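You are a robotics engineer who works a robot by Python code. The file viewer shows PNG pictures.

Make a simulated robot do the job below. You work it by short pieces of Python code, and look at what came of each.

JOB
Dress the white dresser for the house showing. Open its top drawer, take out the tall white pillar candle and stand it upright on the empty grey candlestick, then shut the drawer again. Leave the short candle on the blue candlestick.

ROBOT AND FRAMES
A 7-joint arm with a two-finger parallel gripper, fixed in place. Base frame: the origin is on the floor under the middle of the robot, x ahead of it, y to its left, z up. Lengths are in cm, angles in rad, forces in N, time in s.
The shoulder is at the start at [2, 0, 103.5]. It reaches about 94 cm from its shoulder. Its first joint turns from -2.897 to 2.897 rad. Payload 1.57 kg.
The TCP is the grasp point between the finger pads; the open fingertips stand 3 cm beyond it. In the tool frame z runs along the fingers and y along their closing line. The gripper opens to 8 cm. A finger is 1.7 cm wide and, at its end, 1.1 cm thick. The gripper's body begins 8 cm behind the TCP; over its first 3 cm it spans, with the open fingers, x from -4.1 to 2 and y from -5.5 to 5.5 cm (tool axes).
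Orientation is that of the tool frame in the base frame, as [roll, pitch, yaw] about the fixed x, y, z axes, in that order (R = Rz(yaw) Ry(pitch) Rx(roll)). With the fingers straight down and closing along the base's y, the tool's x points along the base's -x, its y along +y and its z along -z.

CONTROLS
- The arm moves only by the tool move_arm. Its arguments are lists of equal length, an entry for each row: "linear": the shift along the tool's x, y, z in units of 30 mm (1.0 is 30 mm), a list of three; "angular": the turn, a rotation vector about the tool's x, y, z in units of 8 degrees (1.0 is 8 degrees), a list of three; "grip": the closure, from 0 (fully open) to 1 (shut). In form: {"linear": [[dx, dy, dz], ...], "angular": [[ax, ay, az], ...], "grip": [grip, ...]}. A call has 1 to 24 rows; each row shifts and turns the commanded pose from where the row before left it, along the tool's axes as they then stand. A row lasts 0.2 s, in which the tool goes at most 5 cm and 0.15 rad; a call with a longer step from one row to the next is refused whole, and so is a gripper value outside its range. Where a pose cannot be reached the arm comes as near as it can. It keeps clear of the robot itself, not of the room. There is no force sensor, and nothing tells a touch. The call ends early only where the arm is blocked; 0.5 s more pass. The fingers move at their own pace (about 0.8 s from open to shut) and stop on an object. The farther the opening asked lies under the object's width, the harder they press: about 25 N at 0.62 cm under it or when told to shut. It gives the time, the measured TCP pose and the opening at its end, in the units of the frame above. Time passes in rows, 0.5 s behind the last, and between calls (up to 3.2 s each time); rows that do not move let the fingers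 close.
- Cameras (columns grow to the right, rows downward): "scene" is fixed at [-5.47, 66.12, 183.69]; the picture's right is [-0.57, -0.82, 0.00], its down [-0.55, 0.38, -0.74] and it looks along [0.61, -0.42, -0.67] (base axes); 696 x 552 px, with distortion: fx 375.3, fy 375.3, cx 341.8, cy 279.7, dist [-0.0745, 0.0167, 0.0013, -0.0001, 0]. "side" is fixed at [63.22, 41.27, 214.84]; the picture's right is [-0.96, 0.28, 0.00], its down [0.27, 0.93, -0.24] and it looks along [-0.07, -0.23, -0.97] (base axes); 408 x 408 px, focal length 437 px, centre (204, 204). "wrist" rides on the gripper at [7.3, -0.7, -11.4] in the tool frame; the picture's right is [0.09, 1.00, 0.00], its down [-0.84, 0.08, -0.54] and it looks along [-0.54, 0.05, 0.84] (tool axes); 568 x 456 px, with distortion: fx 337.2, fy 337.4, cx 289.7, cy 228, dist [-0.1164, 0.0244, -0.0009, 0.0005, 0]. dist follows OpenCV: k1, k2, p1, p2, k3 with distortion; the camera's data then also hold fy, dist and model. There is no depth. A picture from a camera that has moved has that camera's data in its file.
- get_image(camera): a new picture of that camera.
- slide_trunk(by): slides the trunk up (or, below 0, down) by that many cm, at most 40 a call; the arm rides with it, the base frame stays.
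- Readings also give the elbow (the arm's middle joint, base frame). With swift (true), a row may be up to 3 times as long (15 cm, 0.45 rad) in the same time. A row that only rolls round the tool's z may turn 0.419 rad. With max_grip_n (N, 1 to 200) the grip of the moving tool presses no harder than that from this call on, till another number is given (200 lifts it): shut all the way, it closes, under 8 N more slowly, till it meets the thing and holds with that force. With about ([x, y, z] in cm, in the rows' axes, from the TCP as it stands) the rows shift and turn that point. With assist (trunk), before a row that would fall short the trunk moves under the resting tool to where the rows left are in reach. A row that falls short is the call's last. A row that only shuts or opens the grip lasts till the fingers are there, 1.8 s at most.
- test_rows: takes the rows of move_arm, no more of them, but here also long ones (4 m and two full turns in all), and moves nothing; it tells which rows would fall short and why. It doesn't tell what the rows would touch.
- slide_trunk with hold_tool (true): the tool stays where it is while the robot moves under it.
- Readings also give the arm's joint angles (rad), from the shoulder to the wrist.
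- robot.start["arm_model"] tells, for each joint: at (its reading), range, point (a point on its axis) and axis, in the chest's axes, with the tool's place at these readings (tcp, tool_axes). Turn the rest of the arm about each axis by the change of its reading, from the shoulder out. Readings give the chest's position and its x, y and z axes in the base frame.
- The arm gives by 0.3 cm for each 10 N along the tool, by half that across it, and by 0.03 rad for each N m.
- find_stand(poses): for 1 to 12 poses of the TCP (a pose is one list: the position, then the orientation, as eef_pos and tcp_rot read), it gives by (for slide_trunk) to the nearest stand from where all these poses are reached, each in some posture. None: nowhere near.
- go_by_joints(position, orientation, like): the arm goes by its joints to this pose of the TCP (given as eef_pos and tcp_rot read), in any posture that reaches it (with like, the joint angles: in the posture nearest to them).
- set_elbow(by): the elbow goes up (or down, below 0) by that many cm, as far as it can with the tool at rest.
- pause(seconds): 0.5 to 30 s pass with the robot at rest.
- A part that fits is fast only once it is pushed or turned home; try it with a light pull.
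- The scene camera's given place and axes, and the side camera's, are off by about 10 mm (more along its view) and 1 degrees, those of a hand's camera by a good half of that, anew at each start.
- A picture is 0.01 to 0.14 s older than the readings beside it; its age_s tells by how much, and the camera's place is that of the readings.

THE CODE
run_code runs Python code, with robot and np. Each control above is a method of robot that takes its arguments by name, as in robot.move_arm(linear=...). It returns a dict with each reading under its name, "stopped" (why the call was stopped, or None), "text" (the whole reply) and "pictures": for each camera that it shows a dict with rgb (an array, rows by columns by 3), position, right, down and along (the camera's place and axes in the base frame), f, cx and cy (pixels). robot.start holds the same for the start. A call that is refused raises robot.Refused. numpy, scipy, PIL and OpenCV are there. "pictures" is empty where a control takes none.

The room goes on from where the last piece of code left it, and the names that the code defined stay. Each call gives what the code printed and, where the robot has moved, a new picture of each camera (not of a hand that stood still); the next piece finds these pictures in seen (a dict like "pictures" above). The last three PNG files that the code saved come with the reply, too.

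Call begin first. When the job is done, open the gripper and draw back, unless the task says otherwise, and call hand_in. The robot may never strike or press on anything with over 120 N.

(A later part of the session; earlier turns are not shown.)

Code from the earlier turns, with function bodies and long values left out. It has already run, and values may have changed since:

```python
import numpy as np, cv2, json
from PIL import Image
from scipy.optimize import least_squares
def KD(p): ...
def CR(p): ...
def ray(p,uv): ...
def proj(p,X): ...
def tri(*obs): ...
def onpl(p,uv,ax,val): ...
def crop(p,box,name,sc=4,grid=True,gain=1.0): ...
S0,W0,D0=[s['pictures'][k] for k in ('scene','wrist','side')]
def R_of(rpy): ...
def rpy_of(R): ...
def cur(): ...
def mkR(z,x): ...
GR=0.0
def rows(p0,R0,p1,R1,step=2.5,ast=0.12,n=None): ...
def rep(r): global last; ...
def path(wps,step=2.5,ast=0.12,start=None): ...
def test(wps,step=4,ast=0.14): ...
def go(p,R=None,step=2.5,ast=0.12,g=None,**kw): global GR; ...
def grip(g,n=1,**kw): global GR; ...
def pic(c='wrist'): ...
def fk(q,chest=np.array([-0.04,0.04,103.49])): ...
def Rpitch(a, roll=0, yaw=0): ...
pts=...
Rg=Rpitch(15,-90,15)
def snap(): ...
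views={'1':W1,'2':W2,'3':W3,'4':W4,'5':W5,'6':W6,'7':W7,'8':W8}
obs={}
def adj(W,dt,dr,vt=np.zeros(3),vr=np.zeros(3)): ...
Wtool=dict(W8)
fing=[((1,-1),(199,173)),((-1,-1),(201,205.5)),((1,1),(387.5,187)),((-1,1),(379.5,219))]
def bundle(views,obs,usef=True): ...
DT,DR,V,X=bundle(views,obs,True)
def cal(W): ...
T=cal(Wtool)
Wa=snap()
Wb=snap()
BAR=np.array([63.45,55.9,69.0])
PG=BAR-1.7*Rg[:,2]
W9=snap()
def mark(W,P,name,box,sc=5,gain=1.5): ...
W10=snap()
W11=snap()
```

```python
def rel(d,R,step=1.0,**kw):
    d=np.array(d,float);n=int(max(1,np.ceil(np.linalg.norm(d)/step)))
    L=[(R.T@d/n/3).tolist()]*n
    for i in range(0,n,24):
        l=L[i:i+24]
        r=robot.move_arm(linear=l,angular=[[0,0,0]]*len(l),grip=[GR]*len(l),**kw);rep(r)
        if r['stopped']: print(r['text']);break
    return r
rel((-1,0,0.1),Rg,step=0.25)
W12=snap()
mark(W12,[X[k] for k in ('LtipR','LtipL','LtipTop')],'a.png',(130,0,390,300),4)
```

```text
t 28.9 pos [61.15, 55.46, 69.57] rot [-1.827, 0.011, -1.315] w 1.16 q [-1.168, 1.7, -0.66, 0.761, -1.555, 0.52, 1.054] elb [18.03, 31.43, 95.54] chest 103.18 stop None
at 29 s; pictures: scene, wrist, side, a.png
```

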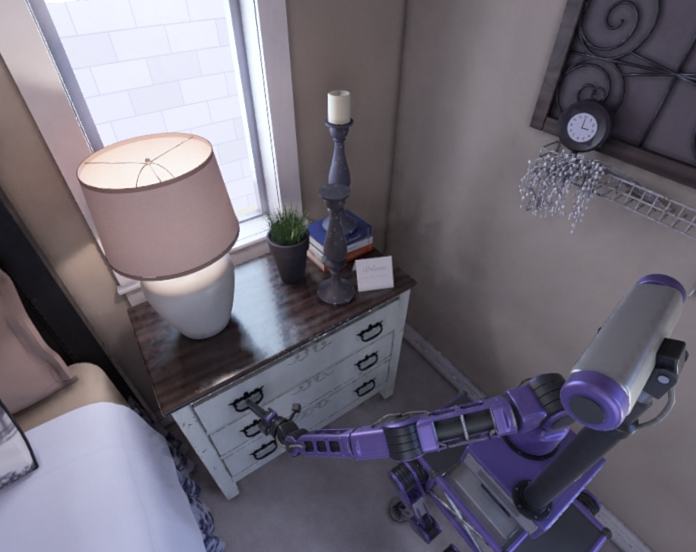

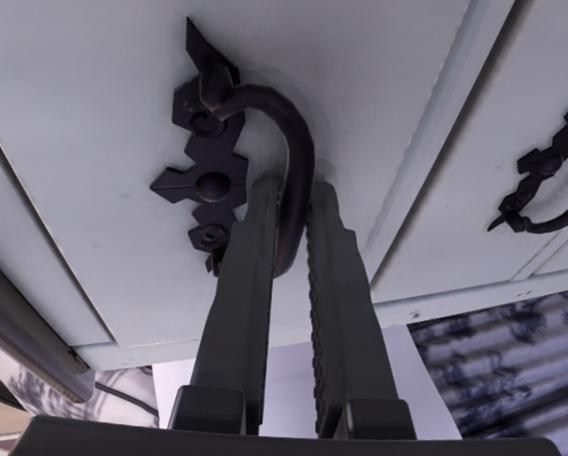

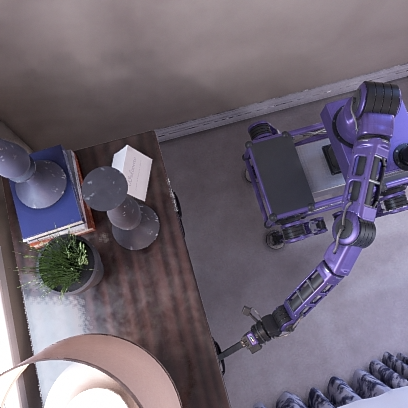

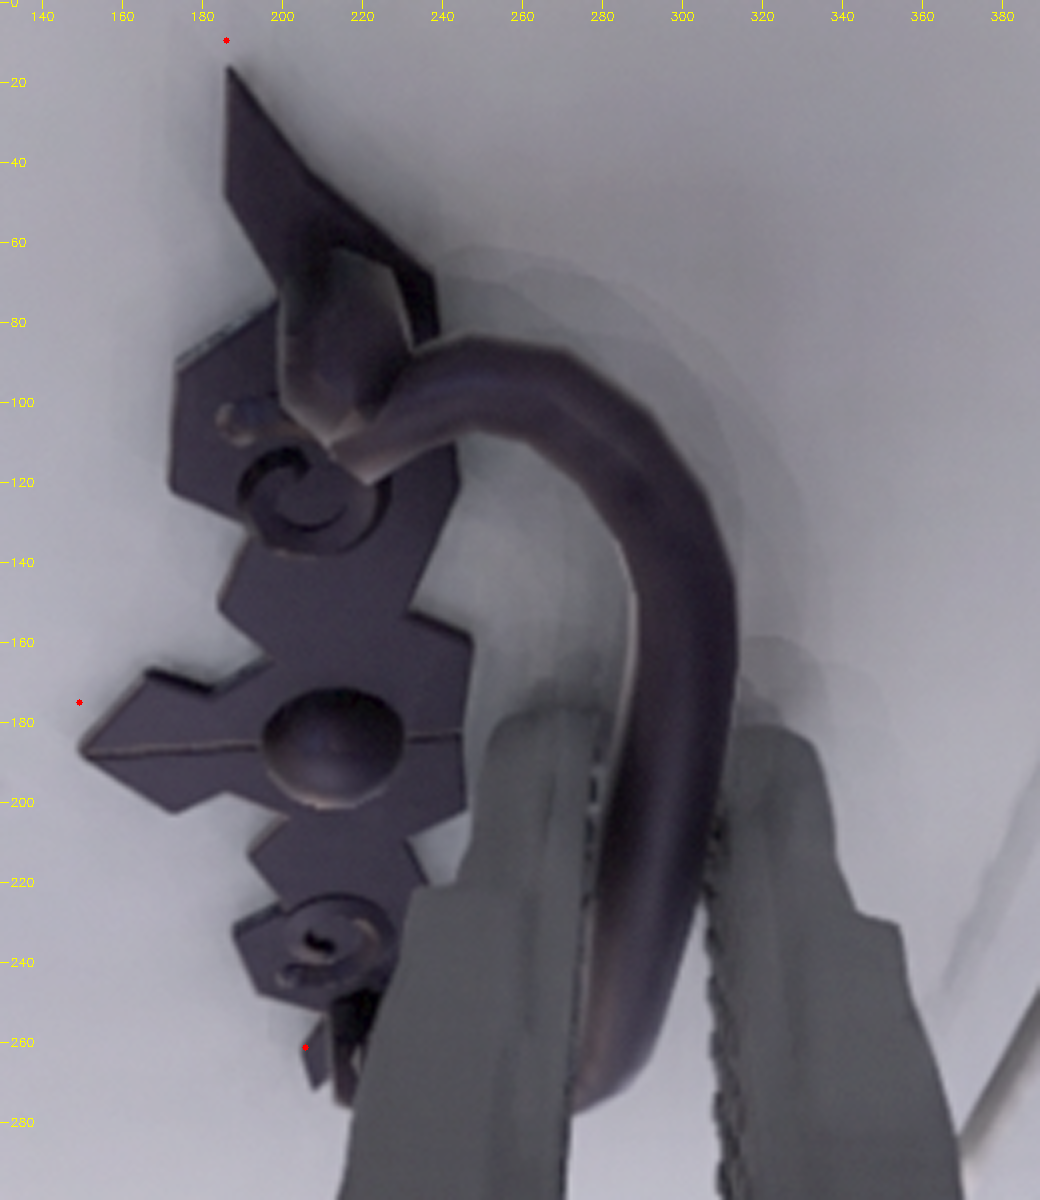

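```python
def smooth(d,R,n,**kw):
    d=np.array(d,float);t=np.linspace(0,1,n+1);u=np.diff((1-np.cos(np.pi*t))/2)
    r=robot.move_arm(linear=[(R.T@d*k/3).tolist() for k in u],angular=[[0,0,0]]*n,grip=[GR]*n,**kw);rep(r)
    if r['stopped']: print(r['text'])
    return r
smooth((-14,0,-0.15),Rg,22)
```

```text
t 33.6 pos [47.16, 55.31, 69.72] rot [-1.817, 0.015, -1.309] w 1.15 q [-1.525, 1.569, -0.663, 1.241, -1.63, 0.614, 1.358] elb [5.73, 36.15, 100.19] chest 103.18 stop None
at 34 s; pictures: scene, wrist, side
```

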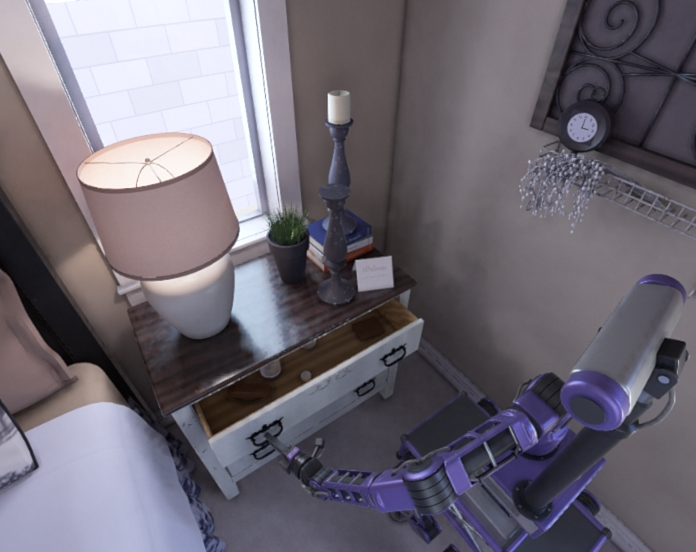

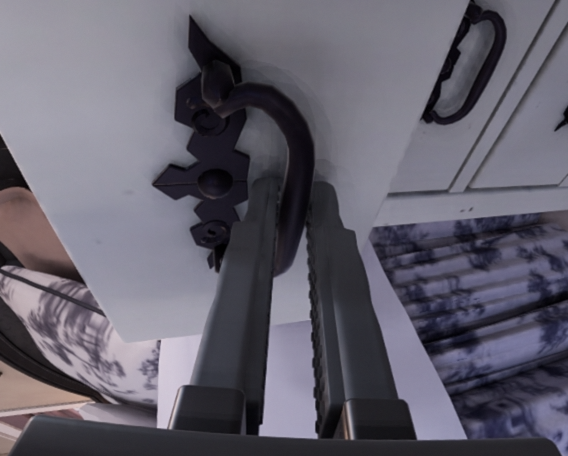

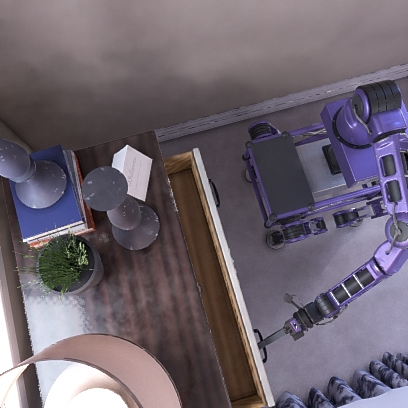

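```python
S1=seen['scene']
crop(S1,(180,290,430,470),'a.png',5,gain=1.5)
for uv in [(128,309),(162,415),(416.5,284),(375,250)]: print(onpl(S0,uv,2,89))
print(onpl(S1,(270,372),2,68),onpl(S1,(306,376),2,68))
```

```text
[110.97  77.3   89.  ]
[63.24 78.3  89.  ]
[ 62.56 -15.06  89.  ]
[ 87.56 -15.25  89.  ]
[73.34 43.07 68.  ] [64.47 33.15 68.  ]
at 34 s; pictures: a.png
```

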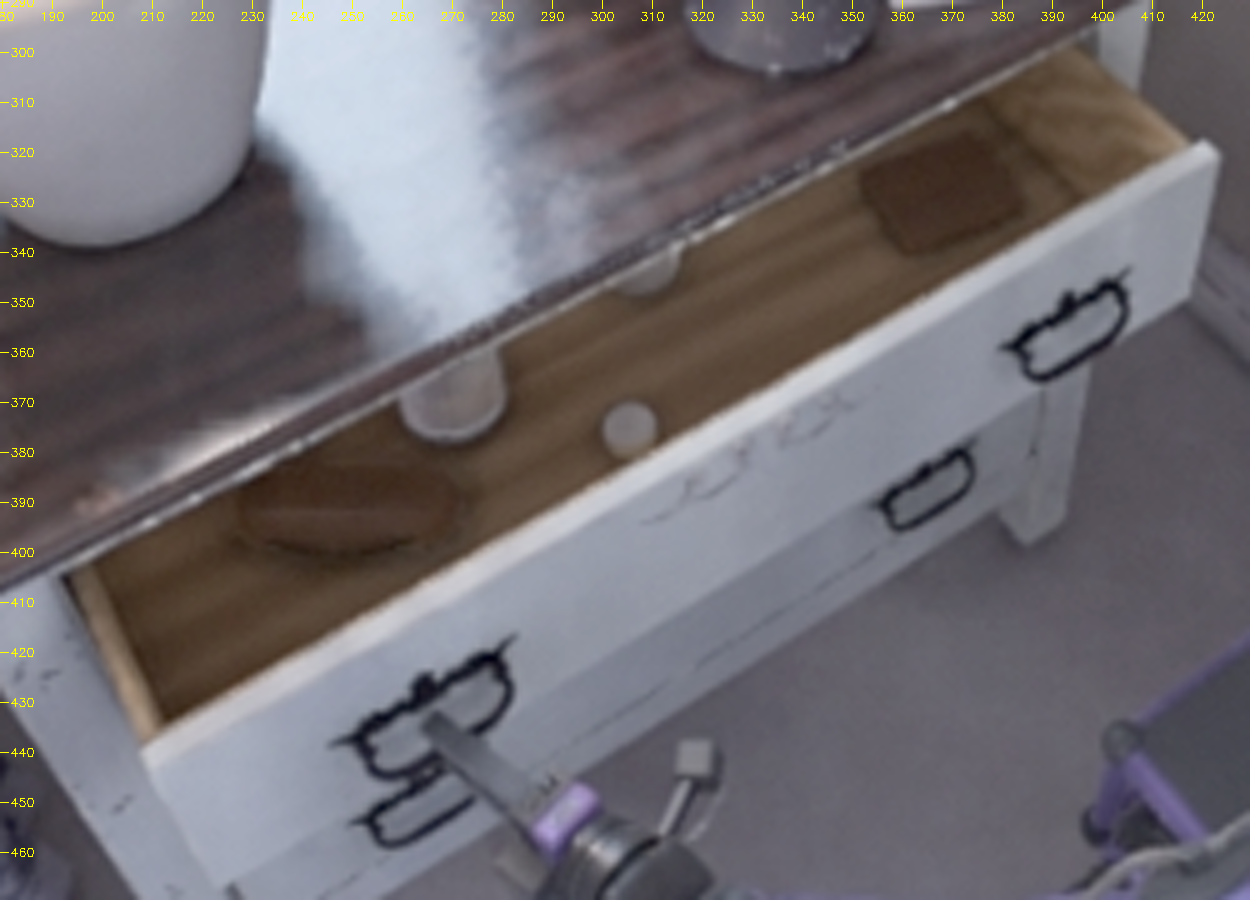

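```python
smooth((-10,0,0),Rg,20)
S2=pic('scene');D2=pic('side')
crop(S2,(180,290,450,490),'a.png',5,gain=1.5)
crop(D2,(140,120,340,408),'b.png',4,gain=1.5)
```

```text
t 37.8 pos [37.21, 55.39, 69.71] rot [-1.817, 0.015, -1.305] w 1.15 q [-1.705, 1.499, -0.585, 1.41, -1.559, 0.724, 1.368] elb [-0.87, 36.36, 102.42] chest 103.18 stop None
at 38 s; pictures: scene, wrist, side, a.png, b.png
```

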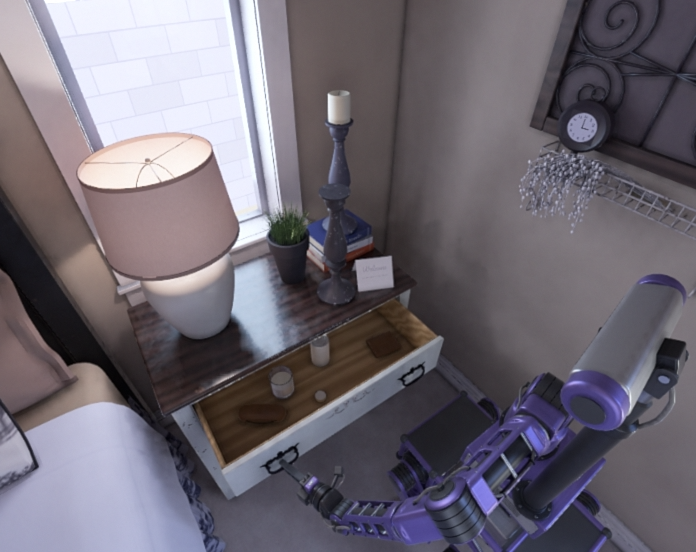

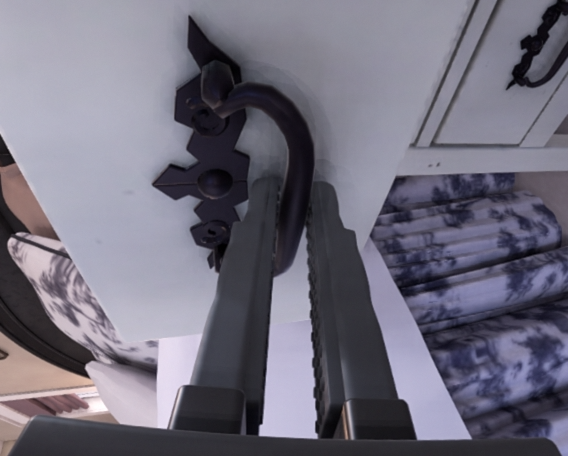

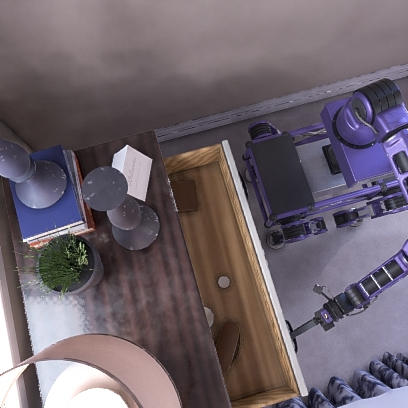

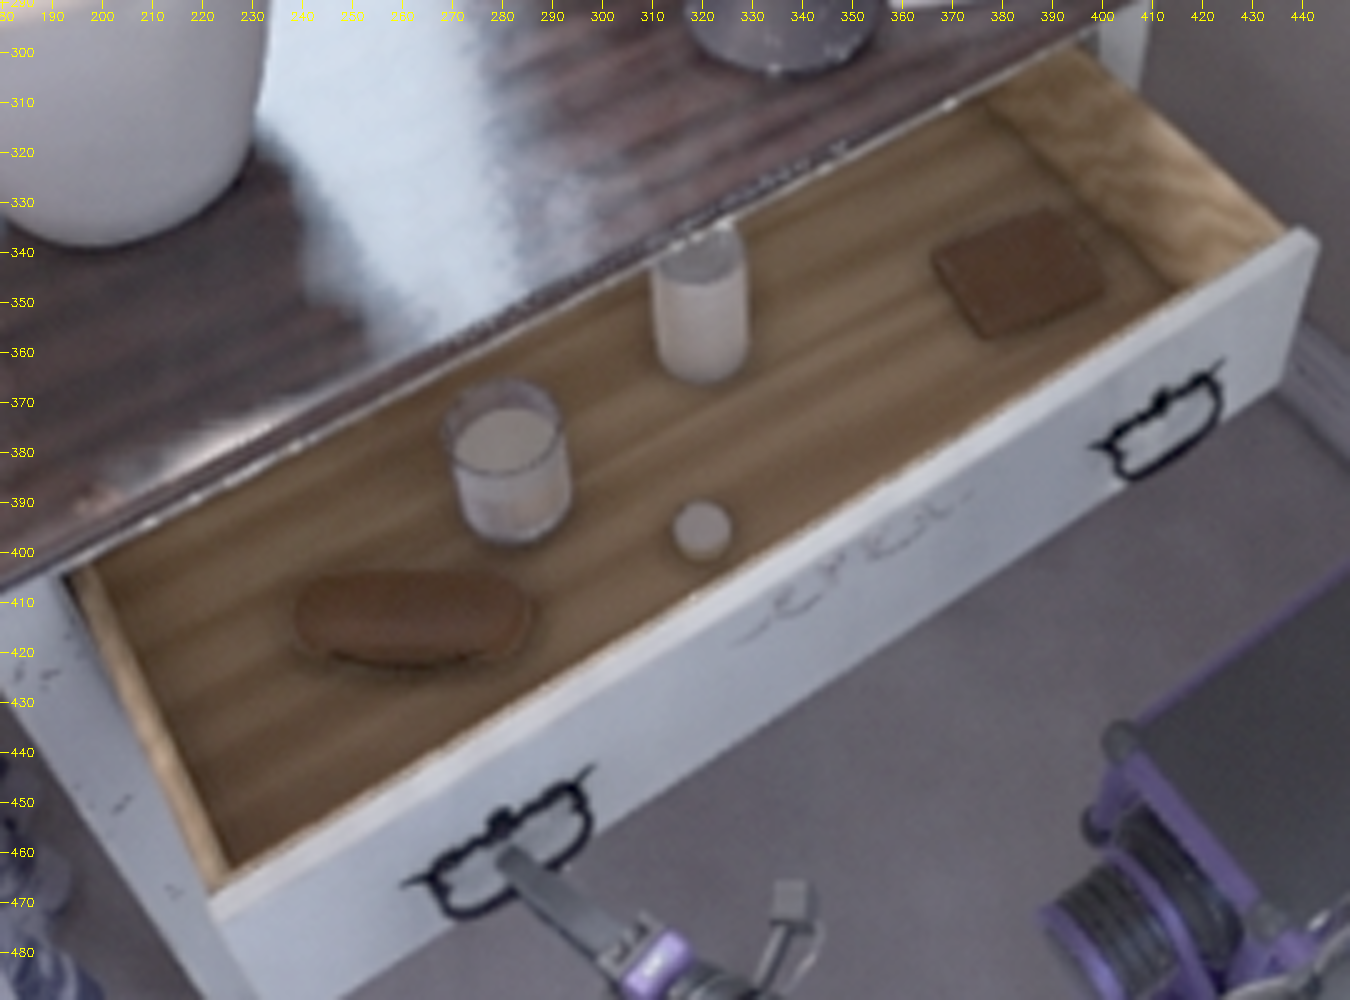

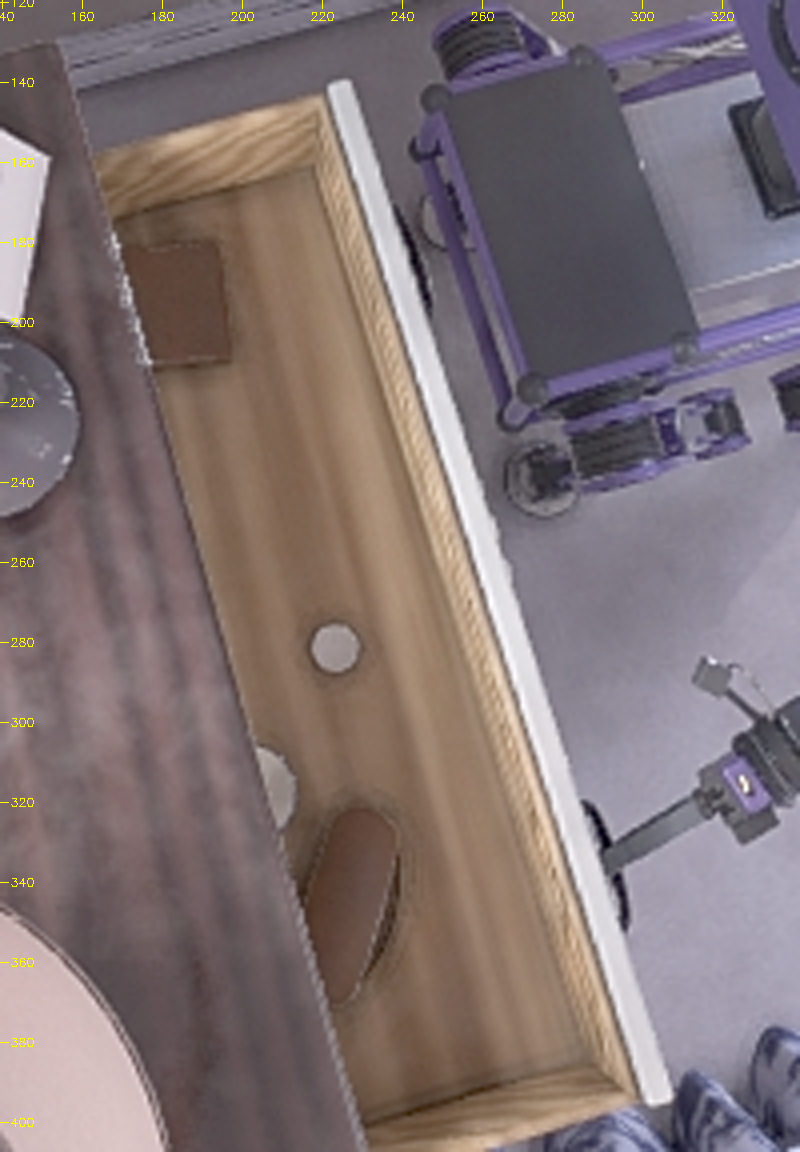

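```python
print(onpl(S2,(320,358),2,66),onpl(S2,(282,389),2,66),tri((S2,(320,395.5)),(D2,(223.3,281.5))))
xe=37.1
def hshift(Wref,W):
    a=cv2.cvtColor(Wref['rgb'],cv2.COLOR_RGB2GRAY)[140:230,140:240];b=cv2.cvtColor(W['rgb'],cv2.COLOR_RGB2GRAY)[110:260,110:270]
    m=cv2.matchTemplate(b,a,cv2.TM_CCOEFF_NORMED);_,mv,_,l=cv2.minMaxLoc(m);return np.array(l)-30,round(mv,2)
Wref=snap()
for i in range(8):
    r=smooth((-1,0,0),Rg,3);xe-=1
    sh=hshift(Wref,snap());e=r['eef_pos'][0]-xe
    print('   err',round(e,2),sh)
    if e>0.35 or abs(sh[0]).max()>2 or r['stopped']: break
```

```text
[69.53 24.07 66.  ] [65.87 42.4  66.  ] (array([54.3 , 33.33, 69.14]), array([0.24, 0.24]))
t 38.8 pos [36.3, 55.42, 69.87] rot [-1.818, 0.015, -1.307] w 1.15 q [-1.719, 1.492, -0.574, 1.421, -1.546, 0.737, 1.363] elb [-1.28, 35.87, 103.12] chest 103.18 stop None
   err 0.2 (array([0, 0]), 1.0)
t 39.9 pos [35.36, 55.39, 69.65] rot [-1.816, 0.015, -1.307] w 1.15 q [-1.735, 1.487, -0.565, 1.429, -1.534, 0.749, 1.358] elb [-1.97, 35.88, 103.26] chest 103.18 stop None
   err 0.26 (array([0, 0]), 1.0)
t 40.9 pos [34.31, 55.5, 69.61] rot [-1.819, 0.016, -1.308] w 1.15 q [-1.751, 1.48, -0.555, 1.44, -1.524, 0.761, 1.353] elb [-2.92, 35.88, 103.34] chest 103.18 stop None
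   err 0.21 (array([0, 0]), 1.0)
t 42.0 pos [33.21, 55.44, 69.76] rot [-1.814, 0.015, -1.309] w 1.15 q [-1.766, 1.475, -0.545, 1.449, -1.511, 0.775, 1.349] elb [-3.02, 36.01, 103.73] chest 103.18 stop None
   err 0.11 (array([0, 0]), 1.0)
t 42.9 pos [32.3, 55.35, 69.69] rot [-1.814, 0.015, -1.309] w 1.15 q [-1.78, 1.47, -0.536, 1.457, -1.501, 0.787, 1.344] elb [-3.62, 35.76, 103.8] chest 103.18 stop None
   err 0.2 (array([0, 0]), 1.0)
t 43.8 pos [31.19, 55.48, 69.82] rot [-1.817, 0.019, -1.308] w 1.15 q [-1.796, 1.461, -0.524, 1.466, -1.487, 0.799, 1.337] elb [-4.54, 35.54, 104.03] chest 103.18 stop None
   err 0.09 (array([0, 0]), 1.0)
t 44.7 pos [30.11, 55.51, 69.77] rot [-1.817, 0.019, -1.308] w 1.15 q [-1.81, 1.456, -0.513, 1.471, -1.475, 0.813, 1.332] elb [-4.84, 35.31, 103.95] chest 103.18 stop None
   err 0.01 (array([0, 0]), 1.0)
t 45.6 pos [29.54, 55.4, 69.71] rot [-1.816, 0.017, -1.314] w 1.15 q [-1.817, 1.45, -0.504, 1.471, -1.457, 0.829, 1.319] elb [-5.19, 35.43, 103.91] chest 103.19 stop None
   err 0.44 (array([ 2, -3]), 1.0)
at 46 s; pictures: scene, wrist, side
```

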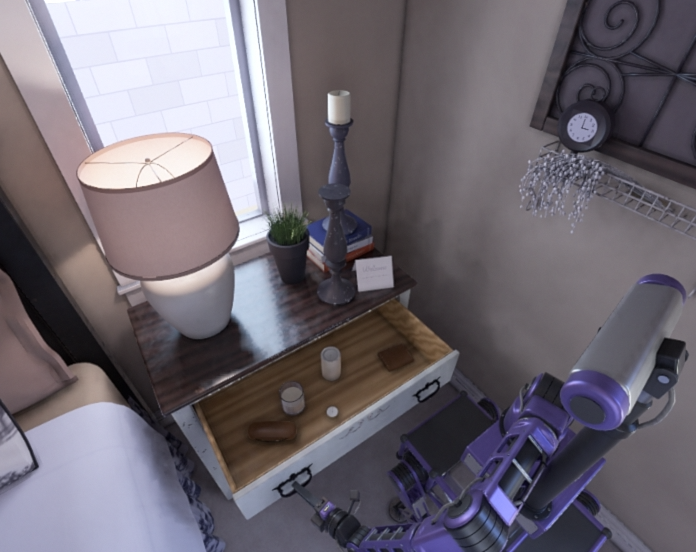

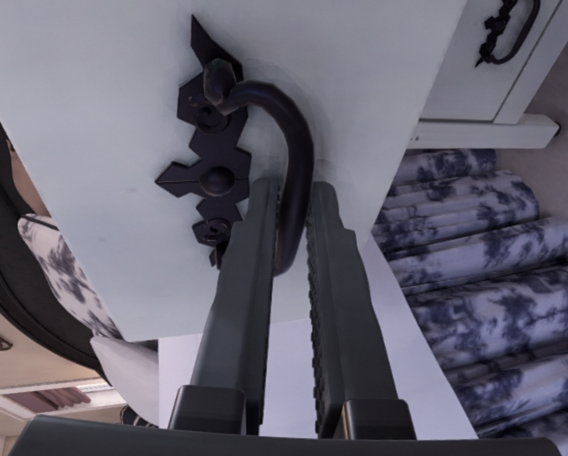

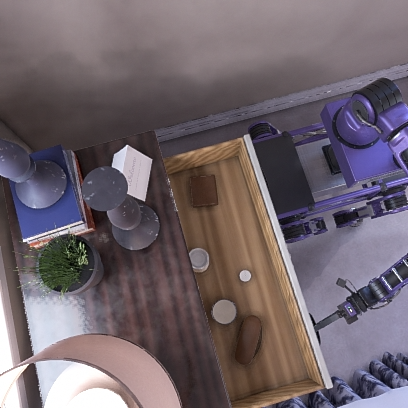

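```python
smooth((0.45,0,0),Rg,2)
Wopen=snap();print(hshift(Wref,Wopen))
grip(0.71)
Popen=cur()[0];
rel(-4.5*Rg[:,2],Rg,step=1.0)
Rl=Rpitch(70,0,20)
test([((22,53,90),Rg),((32,42,100),Rpitch(55,-30,20)),((45,27,98),Rl)])
```

```text
t 46.1 pos [29.58, 55.39, 69.68] rot [-1.817, 0.019, -1.307] w 1.15 q [-1.82, 1.452, -0.51, 1.478, -1.471, 0.822, 1.335] elb [-5.26, 35.62, 104.36] chest 103.18 stop None
(array([ 2, -2]), 1.0)
t 46.7 pos [29.24, 55.15, 69.41] rot [-1.827, -0.003, -1.306] w 2.36 q [-1.819, 1.452, -0.503, 1.48, -1.468, 0.819, 1.312] elb [-5.26, 35.62, 104.36] chest 103.17 stop None
t 48.2 pos [25.35, 54.1, 70.58] rot [-1.829, -0.006, -1.306] w 2.36 q [-1.808, 1.358, -0.363, 1.567, -1.534, 0.951, 1.328] elb [-5.48, 34.99, 107.38] chest 103.16 stop None
7 rows: every row is in reach
at 48 s; pictures: scene, wrist, side
```

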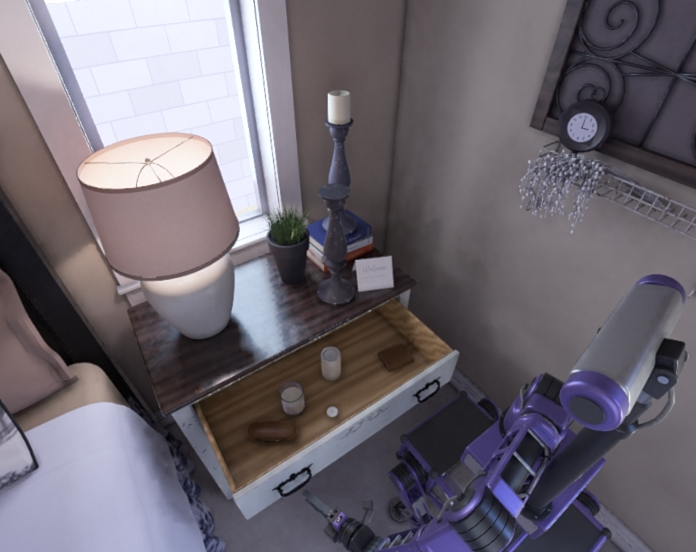

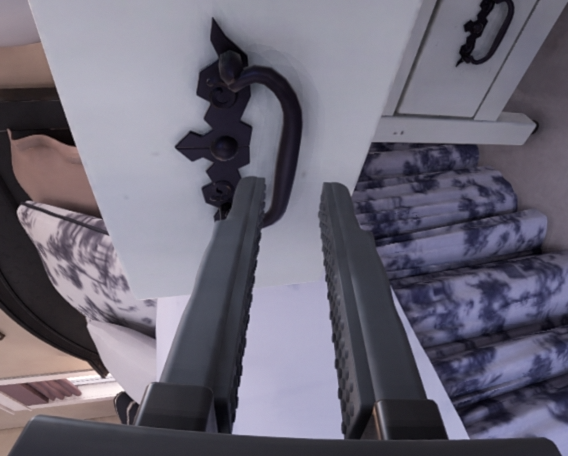

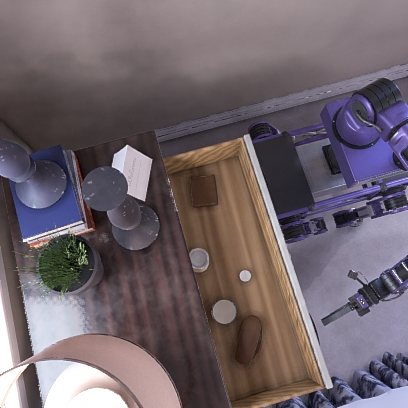

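```python
Wopen2=snap()
go((24,53,92),Rg,step=3,g=0.0)
go((32,42,100),Rpitch(55,-30,20),step=3)
C1=snap()
go((45,25,96),Rpitch(80,0,0),step=3)
C2=snap()
for W,n in ((C1,'a.png'),(C2,'b.png')):
    uv=proj(cal(W),(60,25,73)).astype(int);print(uv)
    crop(W,(max(0,uv[0]-90),max(0,uv[1]-90),uv[0]+90,min(456,uv[1]+90)),n,5,gain=1.4)
```

```text
t 50.2 pos [23.89, 52.85, 91.9] rot [-1.836, 0.004, -1.302] w 8.0 q [-1.815, 0.782, -0.328, 1.892, -1.569, 1.012, 1.075] elb [-3.56, 27.23, 126.23] chest 102.96 stop None
t 53.0 pos [31.88, 41.89, 100.14] rot [-2.809, 0.522, -2.184] w 8.0 q [-1.216, 0.23, -0.101, 2.002, -0.757, 0.583, 0.829] elb [6.58, 10.73, 136.83] chest 102.92 stop None
t 55.0 pos [45.25, 25.03, 95.9] rot [-3.141, 0.174, -3.141] w 8.0 q [-0.682, 0.367, -0.143, 1.838, -0.056, 0.791, 0.588] elb [15.11, 9.57, 135.83] chest 103.43 stop None
[ 96 -39]
[284 187]
at 55 s; pictures: scene, wrist, side, a.png, b.png
```

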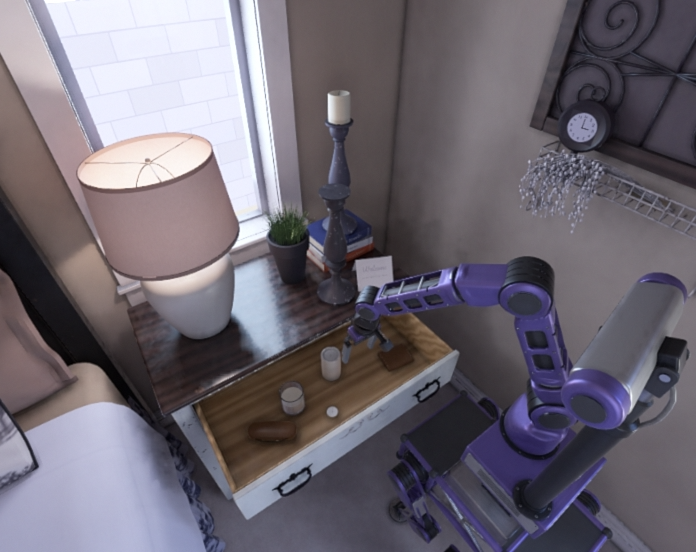

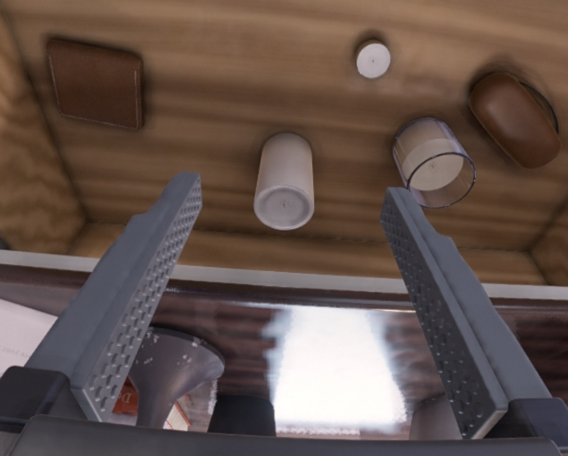

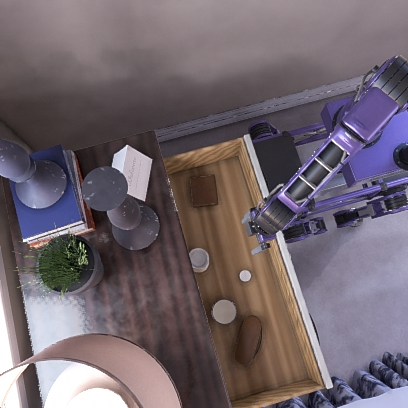

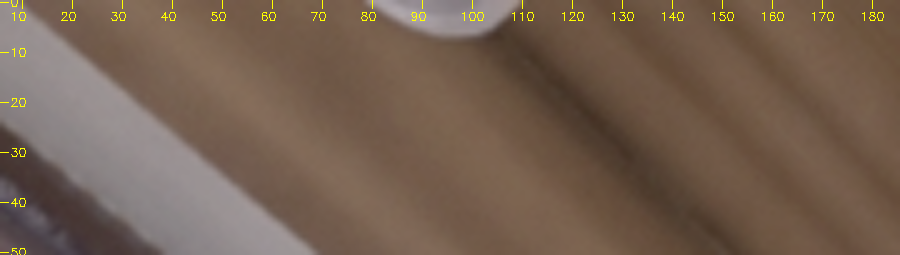

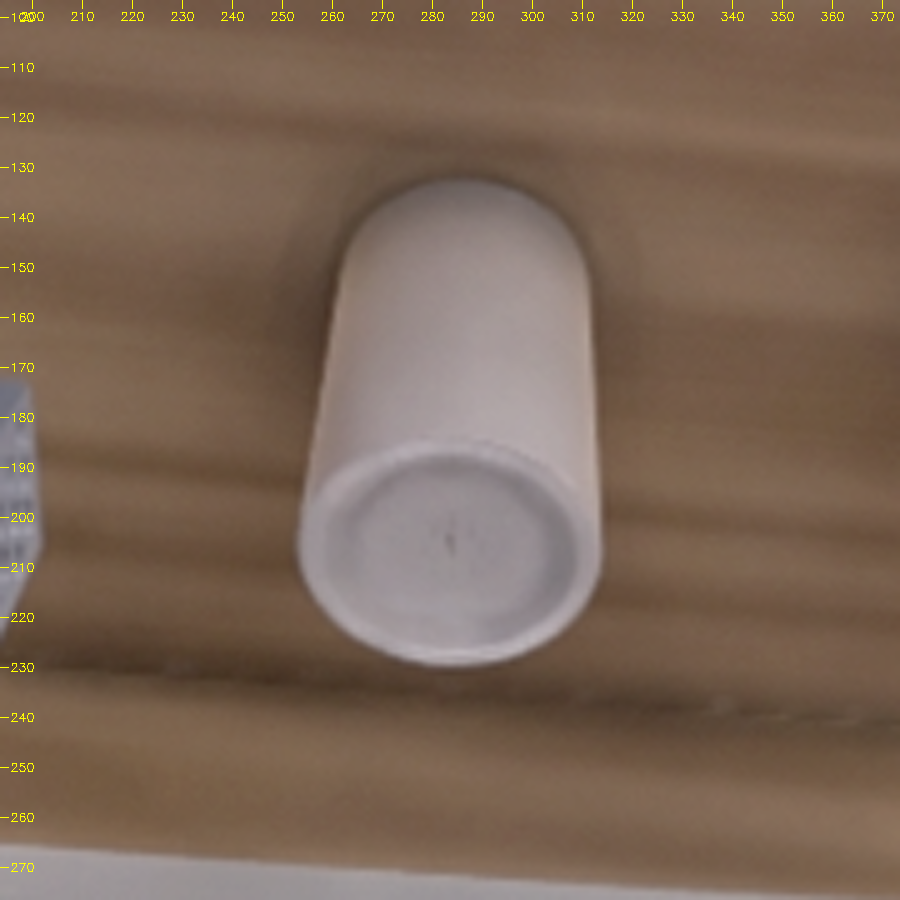

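```python
go((50,15,90),Rpitch(65,0,30),step=3)
C3=snap()
go((51,31,87),Rpitch(60,0,-20),step=3)
C4=snap()
for W,n in ((C3,'a.png'),(C4,'b.png')):
    uv=proj(cal(W),(60,25,72)).astype(int);print(uv)
    crop(W,(max(0,uv[0]-100),max(0,uv[1]-100),uv[0]+100,min(456,uv[1]+110)),n,5,gain=1.4)
Image.fromarray(C3['rgb']).save('c.png')
```

```text
t 56.5 pos [49.93, 14.88, 90.16] rot [-3.139, 0.437, -2.618] w 8.0 q [-0.065, 0.377, 0.215, 2.1, 0.138, 0.251, -0.401] elb [18.62, 1.99, 135.53] chest 103.43 stop None
t 58.6 pos [50.99, 31.3, 87.08] rot [-3.14, 0.521, 2.792] w 8.0 q [-1.3, 0.845, -0.799, 1.702, 0.197, 0.534, 0.967] elb [12.07, 26.98, 125.36] chest 103.44 stop None
[325 150]
[258 128]
at 59 s; pictures: scene, wrist, side, a.png, b.png, c.png
```

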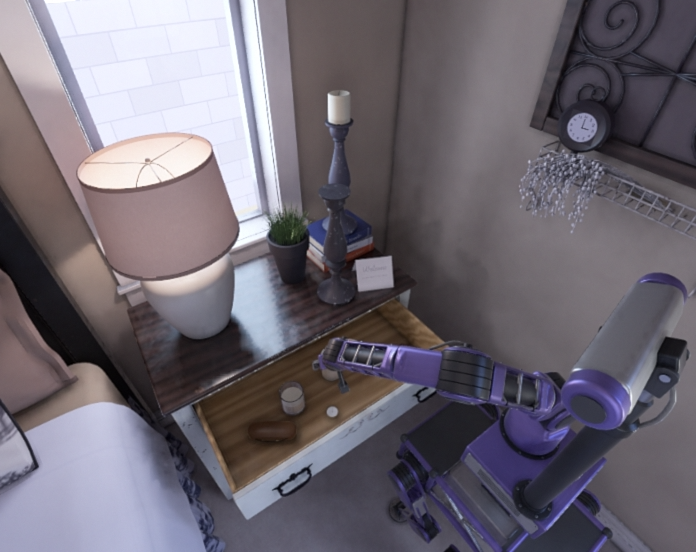

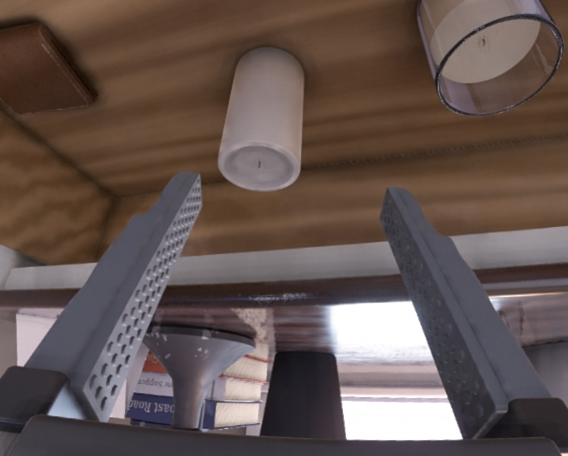

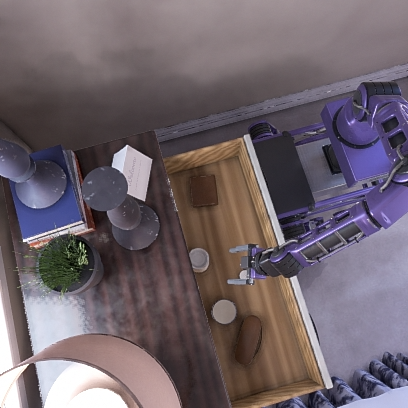

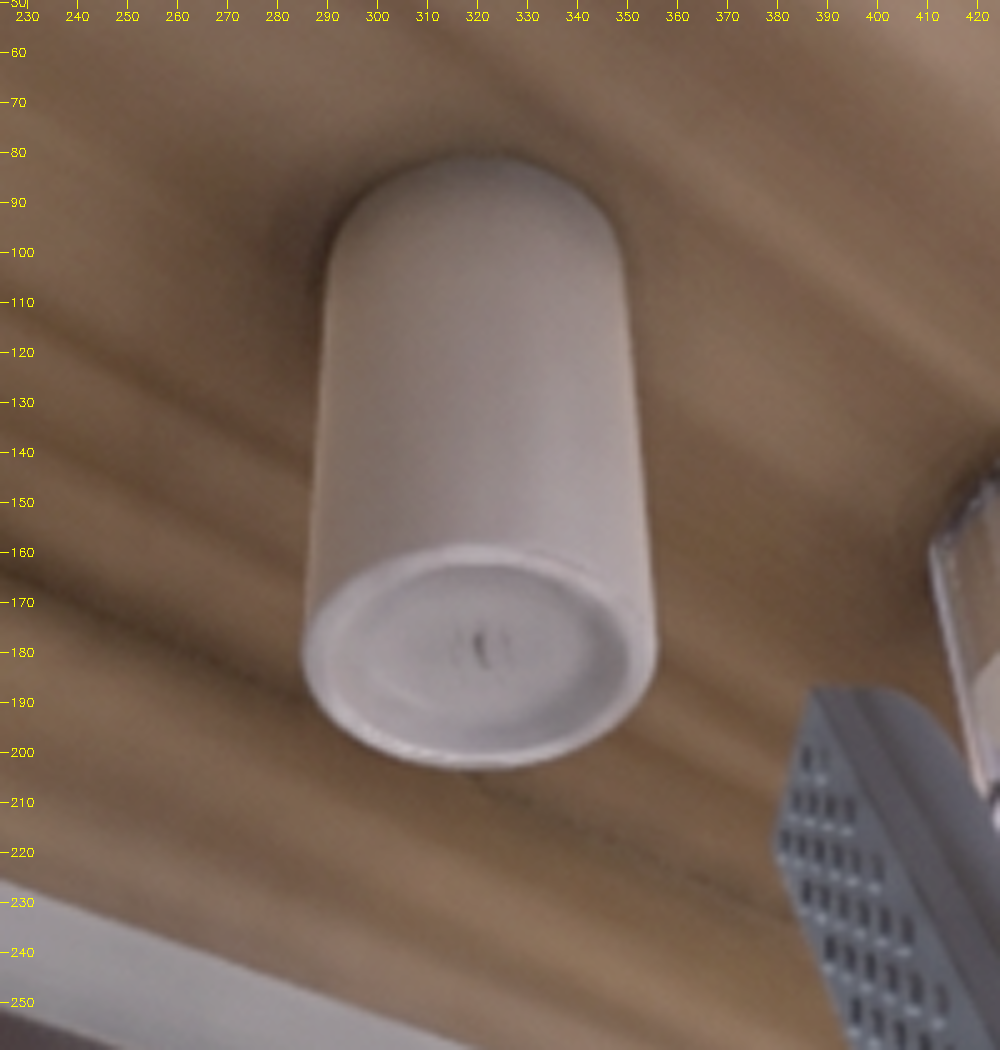

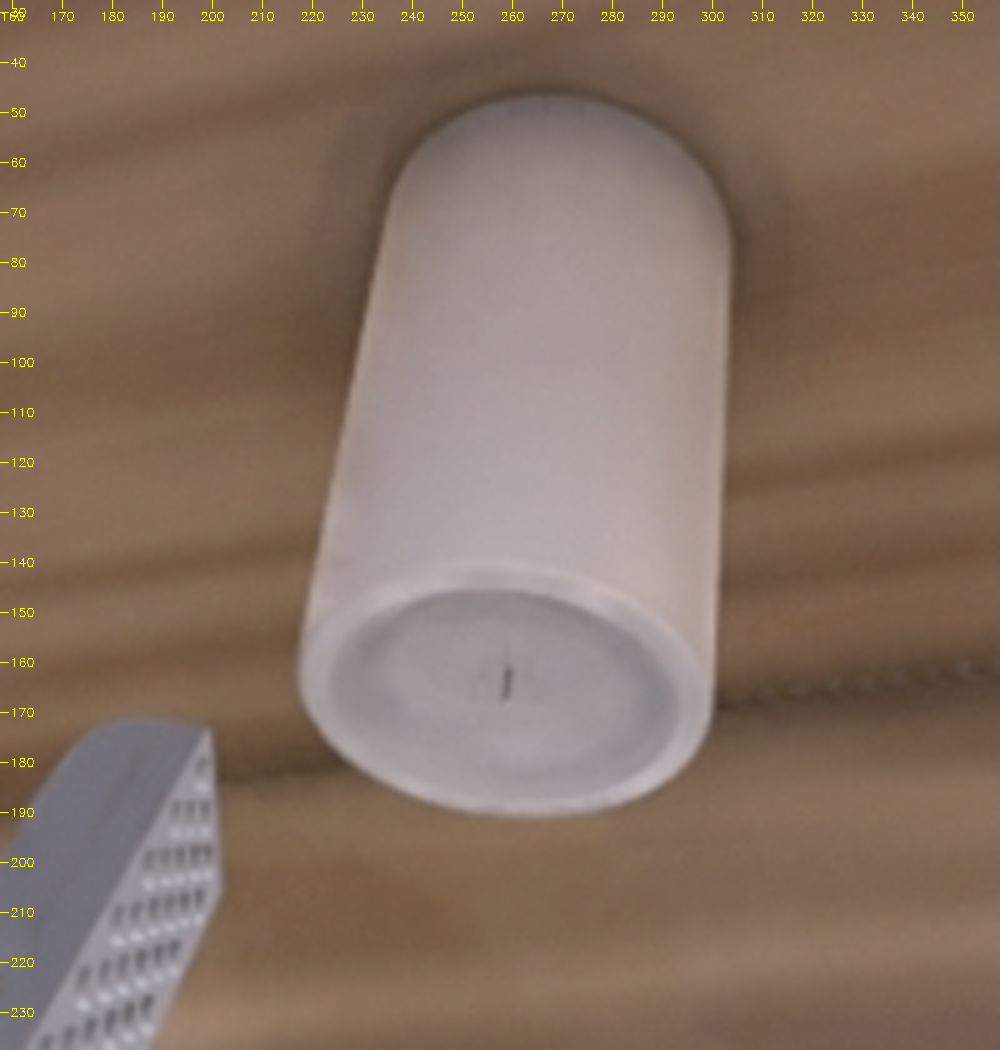

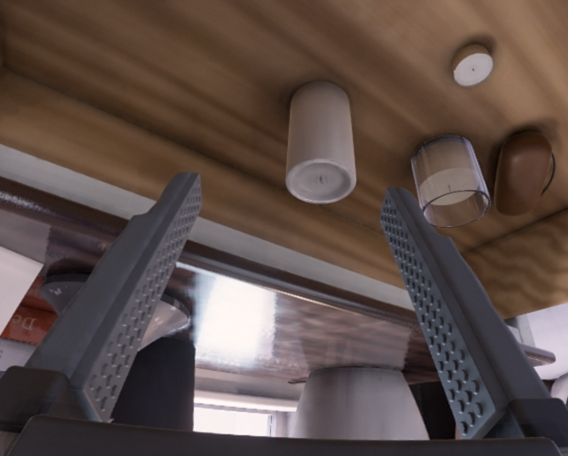

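```python
c2,c3,c4=cal(C2),cal(C3),cal(C4)
def circ_res(W,uvs,c,r):
    out=[]
    t=np.linspace(0,2*np.pi,361);P=proj(W,np.array(c)+r*np.c_[np.cos(t),np.sin(t),0*t])
    for uv in uvs:
        d=np.linalg.norm(P-uv,axis=1);i=min(np.argmin(d),359);tv=P[i+1]-P[i];tv/=np.linalg.norm(tv)
        e=np.array(uv)-P[i];out.append(e[0]*tv[1]-e[1]*tv[0])
    return out
top={0:[(253,205),(314,207),(283.5,229.8),(283.5,184)],1:[(285,180.5),(356.2,179),(320.5,203.5),(320.5,158)],2:[(217.3,163),(300.3,168),(264,191),(255,140.5)]}
bot={0:[(286,132.3),(270,138),(302,139)],1:[(321,81),(300,88),(341,87.5)],2:[(267,46.3),(246,53),(290,54)]}
cs=[c2,c3,c4]
def f(x):
    r=[]
    for i in range(3): r+=circ_res(cs[i],top[i],(x[0],x[1],x[2]),x[4])+circ_res(cs[i],bot[i],(x[0],x[1],x[3]),x[4])
    return r
o=least_squares(f,[60,25,77,66,3],diff_step=1e-4);print(o.x,np.round(o.fun,1))
CAN=o.x.copy()
print('wick',tri((c2,(283.5,204)),(c3,(320.3,178)),(c4,(259,164))))
print('tealight',tri((c2,(372.5,61.5)),(c3,(473,69))),'glass wick',tri((c2,(433,165)),(c3,(450,190)),(c4,(483,42))))
crop(C4,(100,220,400,340),'a.png',4,gain=1.4)
crop(C2,(130,240,430,360),'b.png',4,gain=1.4)
```

```text
[60.91 25.01 75.61 64.28  3.39] [-0.2 -0.3  0.3  0.6 -0.5  0.   0.9 -0.2 -0.3 -0.1 -0.  -0.1  0.2 -0.4
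  0.1 -0.2  0.5  0.2 -0.2 -0.   0.4]
wick (array([60.85, 24.98, 75.1 ]), array([0.08, 0.02, 0.08]))
tealight (array([47.13, 33.56, 65.72]), array([0.05, 0.05])) glass wick (array([57.1 , 42.63, 70.17]), array([0.17, 0.21, 0.05]))
at 59 s; pictures: a.png, b.png
```

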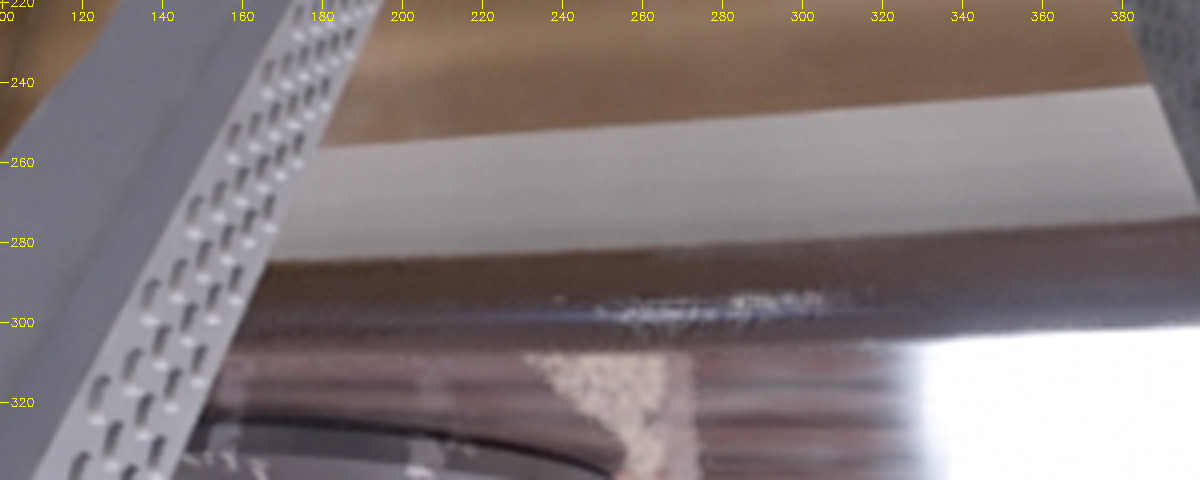

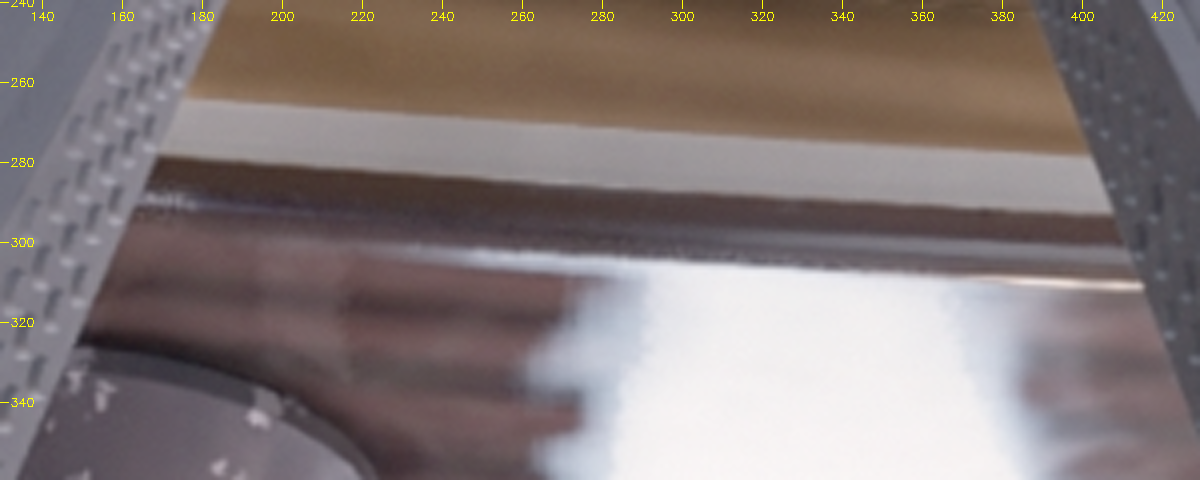

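```python
def yline(*ob):
    A=[];b=[]
    for W,uv in ob:
        o,v=ray(W,uv);n=np.array([v[2],-v[0]]);n/=np.linalg.norm(n);A.append(n);b.append(n@o[[0,2]])
    return np.linalg.lstsq(np.array(A),np.array(b),rcond=None)[0]
print('rail bottom',yline((c4,(280,249)),(c2,(290,271.5))),'top lower edge',yline((c4,(280,280.5)),(c2,(290,287))),'top upper',yline((c4,(330,304)),(c2,(290,304))))
print('drawer front top', tri((seen['scene'],(458,351)),(seen['side'],(248,134))))
print('R upper gap',onpl(V['2'],(270,385),0,65.6),'lower',onpl(V['2'],(270,255.5),0,65.6))
for a in (25,30,35,40):
    print(a,robot.find_stand(poses=[[76,12,137]+rpy_of(Rpitch(a,0,9)),[76,12,140]+rpy_of(Rpitch(a,0,9))])['text'],robot.find_stand(poses=[[60.9,25,71.5]+rpy_of(Rpitch(a,0,15))])['text'])
test([((50,25,105),Rpitch(55,0,5)),((55,12,135),Rpitch(50,0,5)),((62,10,142),Rpitch(50,0,5))])
```

```text
rail bottom [65.61 80.8 ] top lower edge [63.85 84.25] top upper [64.06 86.12]
drawer front top (array([34.09, -8.23, 84.38]), array([0.27, 0.27]))
R upper gap [65.6   5.12 80.37] lower [65.6   4.16 63.02]
25 by: None by: 0.0
30 by: None by: 0.0
35 by: None by: 0.0
40 by: None by: 0.0
6 rows: would fall short: row 6 (row 6: the arm is stretched; short by 1.2 cm and 0.0 rad; the last pose is in reach with the trunk moved by 5.0 cm; with assist the robot looks for a place from which the rows are in reach)
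at 59 s; pictures: scene, wrist, side
```

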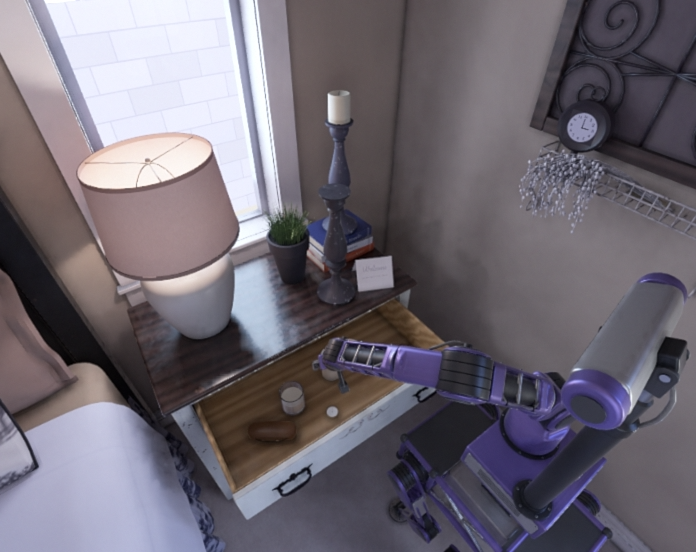

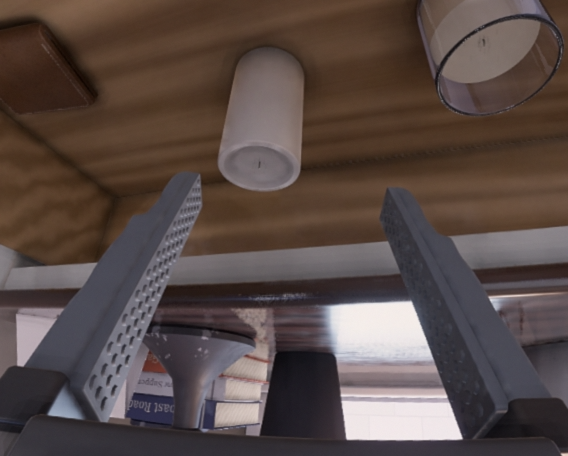

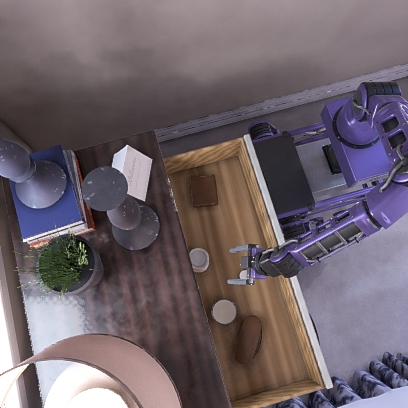

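```python
go((48,25,105),Rpitch(55,0,5),step=3.5)
r=robot.slide_trunk(by=6.0);rep(r);print(r['text'])
go((52,14,130),Rpitch(55,0,5),step=3.5)
K1=snap()
test([((62,10,141),Rpitch(52,0,5))])
go((62,10,141),Rpitch(52,0,5),step=3)
K2=snap()
for W,n in ((K1,'a.png'),(K2,'b.png')):
    uv=proj(cal(W),(76,12,127)).astype(int);print(uv)
    crop(W,(max(0,uv[0]-100),max(0,uv[1]-80),uv[0]+100,min(456,uv[1]+80)),n,5,gain=1.4)
```

```text
t 60.3 pos [48.21, 24.73, 104.81] rot [3.141, 0.611, -3.054] w 8.0 q [-1.468, 0.244, -0.963, 1.967, -0.154, 0.487, 0.604] elb [6.03, 10.4, 138.03] chest 103.43 stop None
t 61.6 pos [48.04, 24.71, 110.94] rot [3.141, 0.611, -3.056] w 8.0 q [-1.494, 0.255, -0.997, 1.97, -0.127, 0.483, 0.583] elb [5.85, 10.88, 143.93] chest 109.46 stop None
t: 61.6
eef_pos: [48.04, 24.71, 110.94]
tcp_rot: [3.141, 0.611, -3.056]
gripper_width: 8.0
joint angles: [-1.494, 0.255, -0.997, 1.97, -0.127, 0.483, 0.583]
elbow: [5.85, 10.88, 143.93]
trunk travel left (down, up): [-11.0, 0.5]
chest position: [0.03, -0.06, 109.46]
chest axes: [[1.0, 0.0, 0.0], [0.0, 1.0, 0.0], [0.0, 0.0, 1.0]]
t 64.5 pos [52.18, 14.15, 129.79] rot [3.141, 0.611, -3.056] w 8.0 q [-1.606, 0.49, -1.778, 1.567, 0.632, 1.079, -0.264] elb [4.82, 16.4, 141.6] chest 109.56 stop None
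2 rows: every row is in reach
t 66.2 pos [61.71, 10.04, 141.28] rot [-3.137, 0.663, -3.052] w 8.0 q [-0.773, 0.571, -1.337, 0.813, 0.805, 1.435, -0.229] elb [19.0, 11.46, 139.55] chest 109.56 stop None
[239 283]
[297 136]
at 66 s; pictures: scene, wrist, side, a.png, b.png
```

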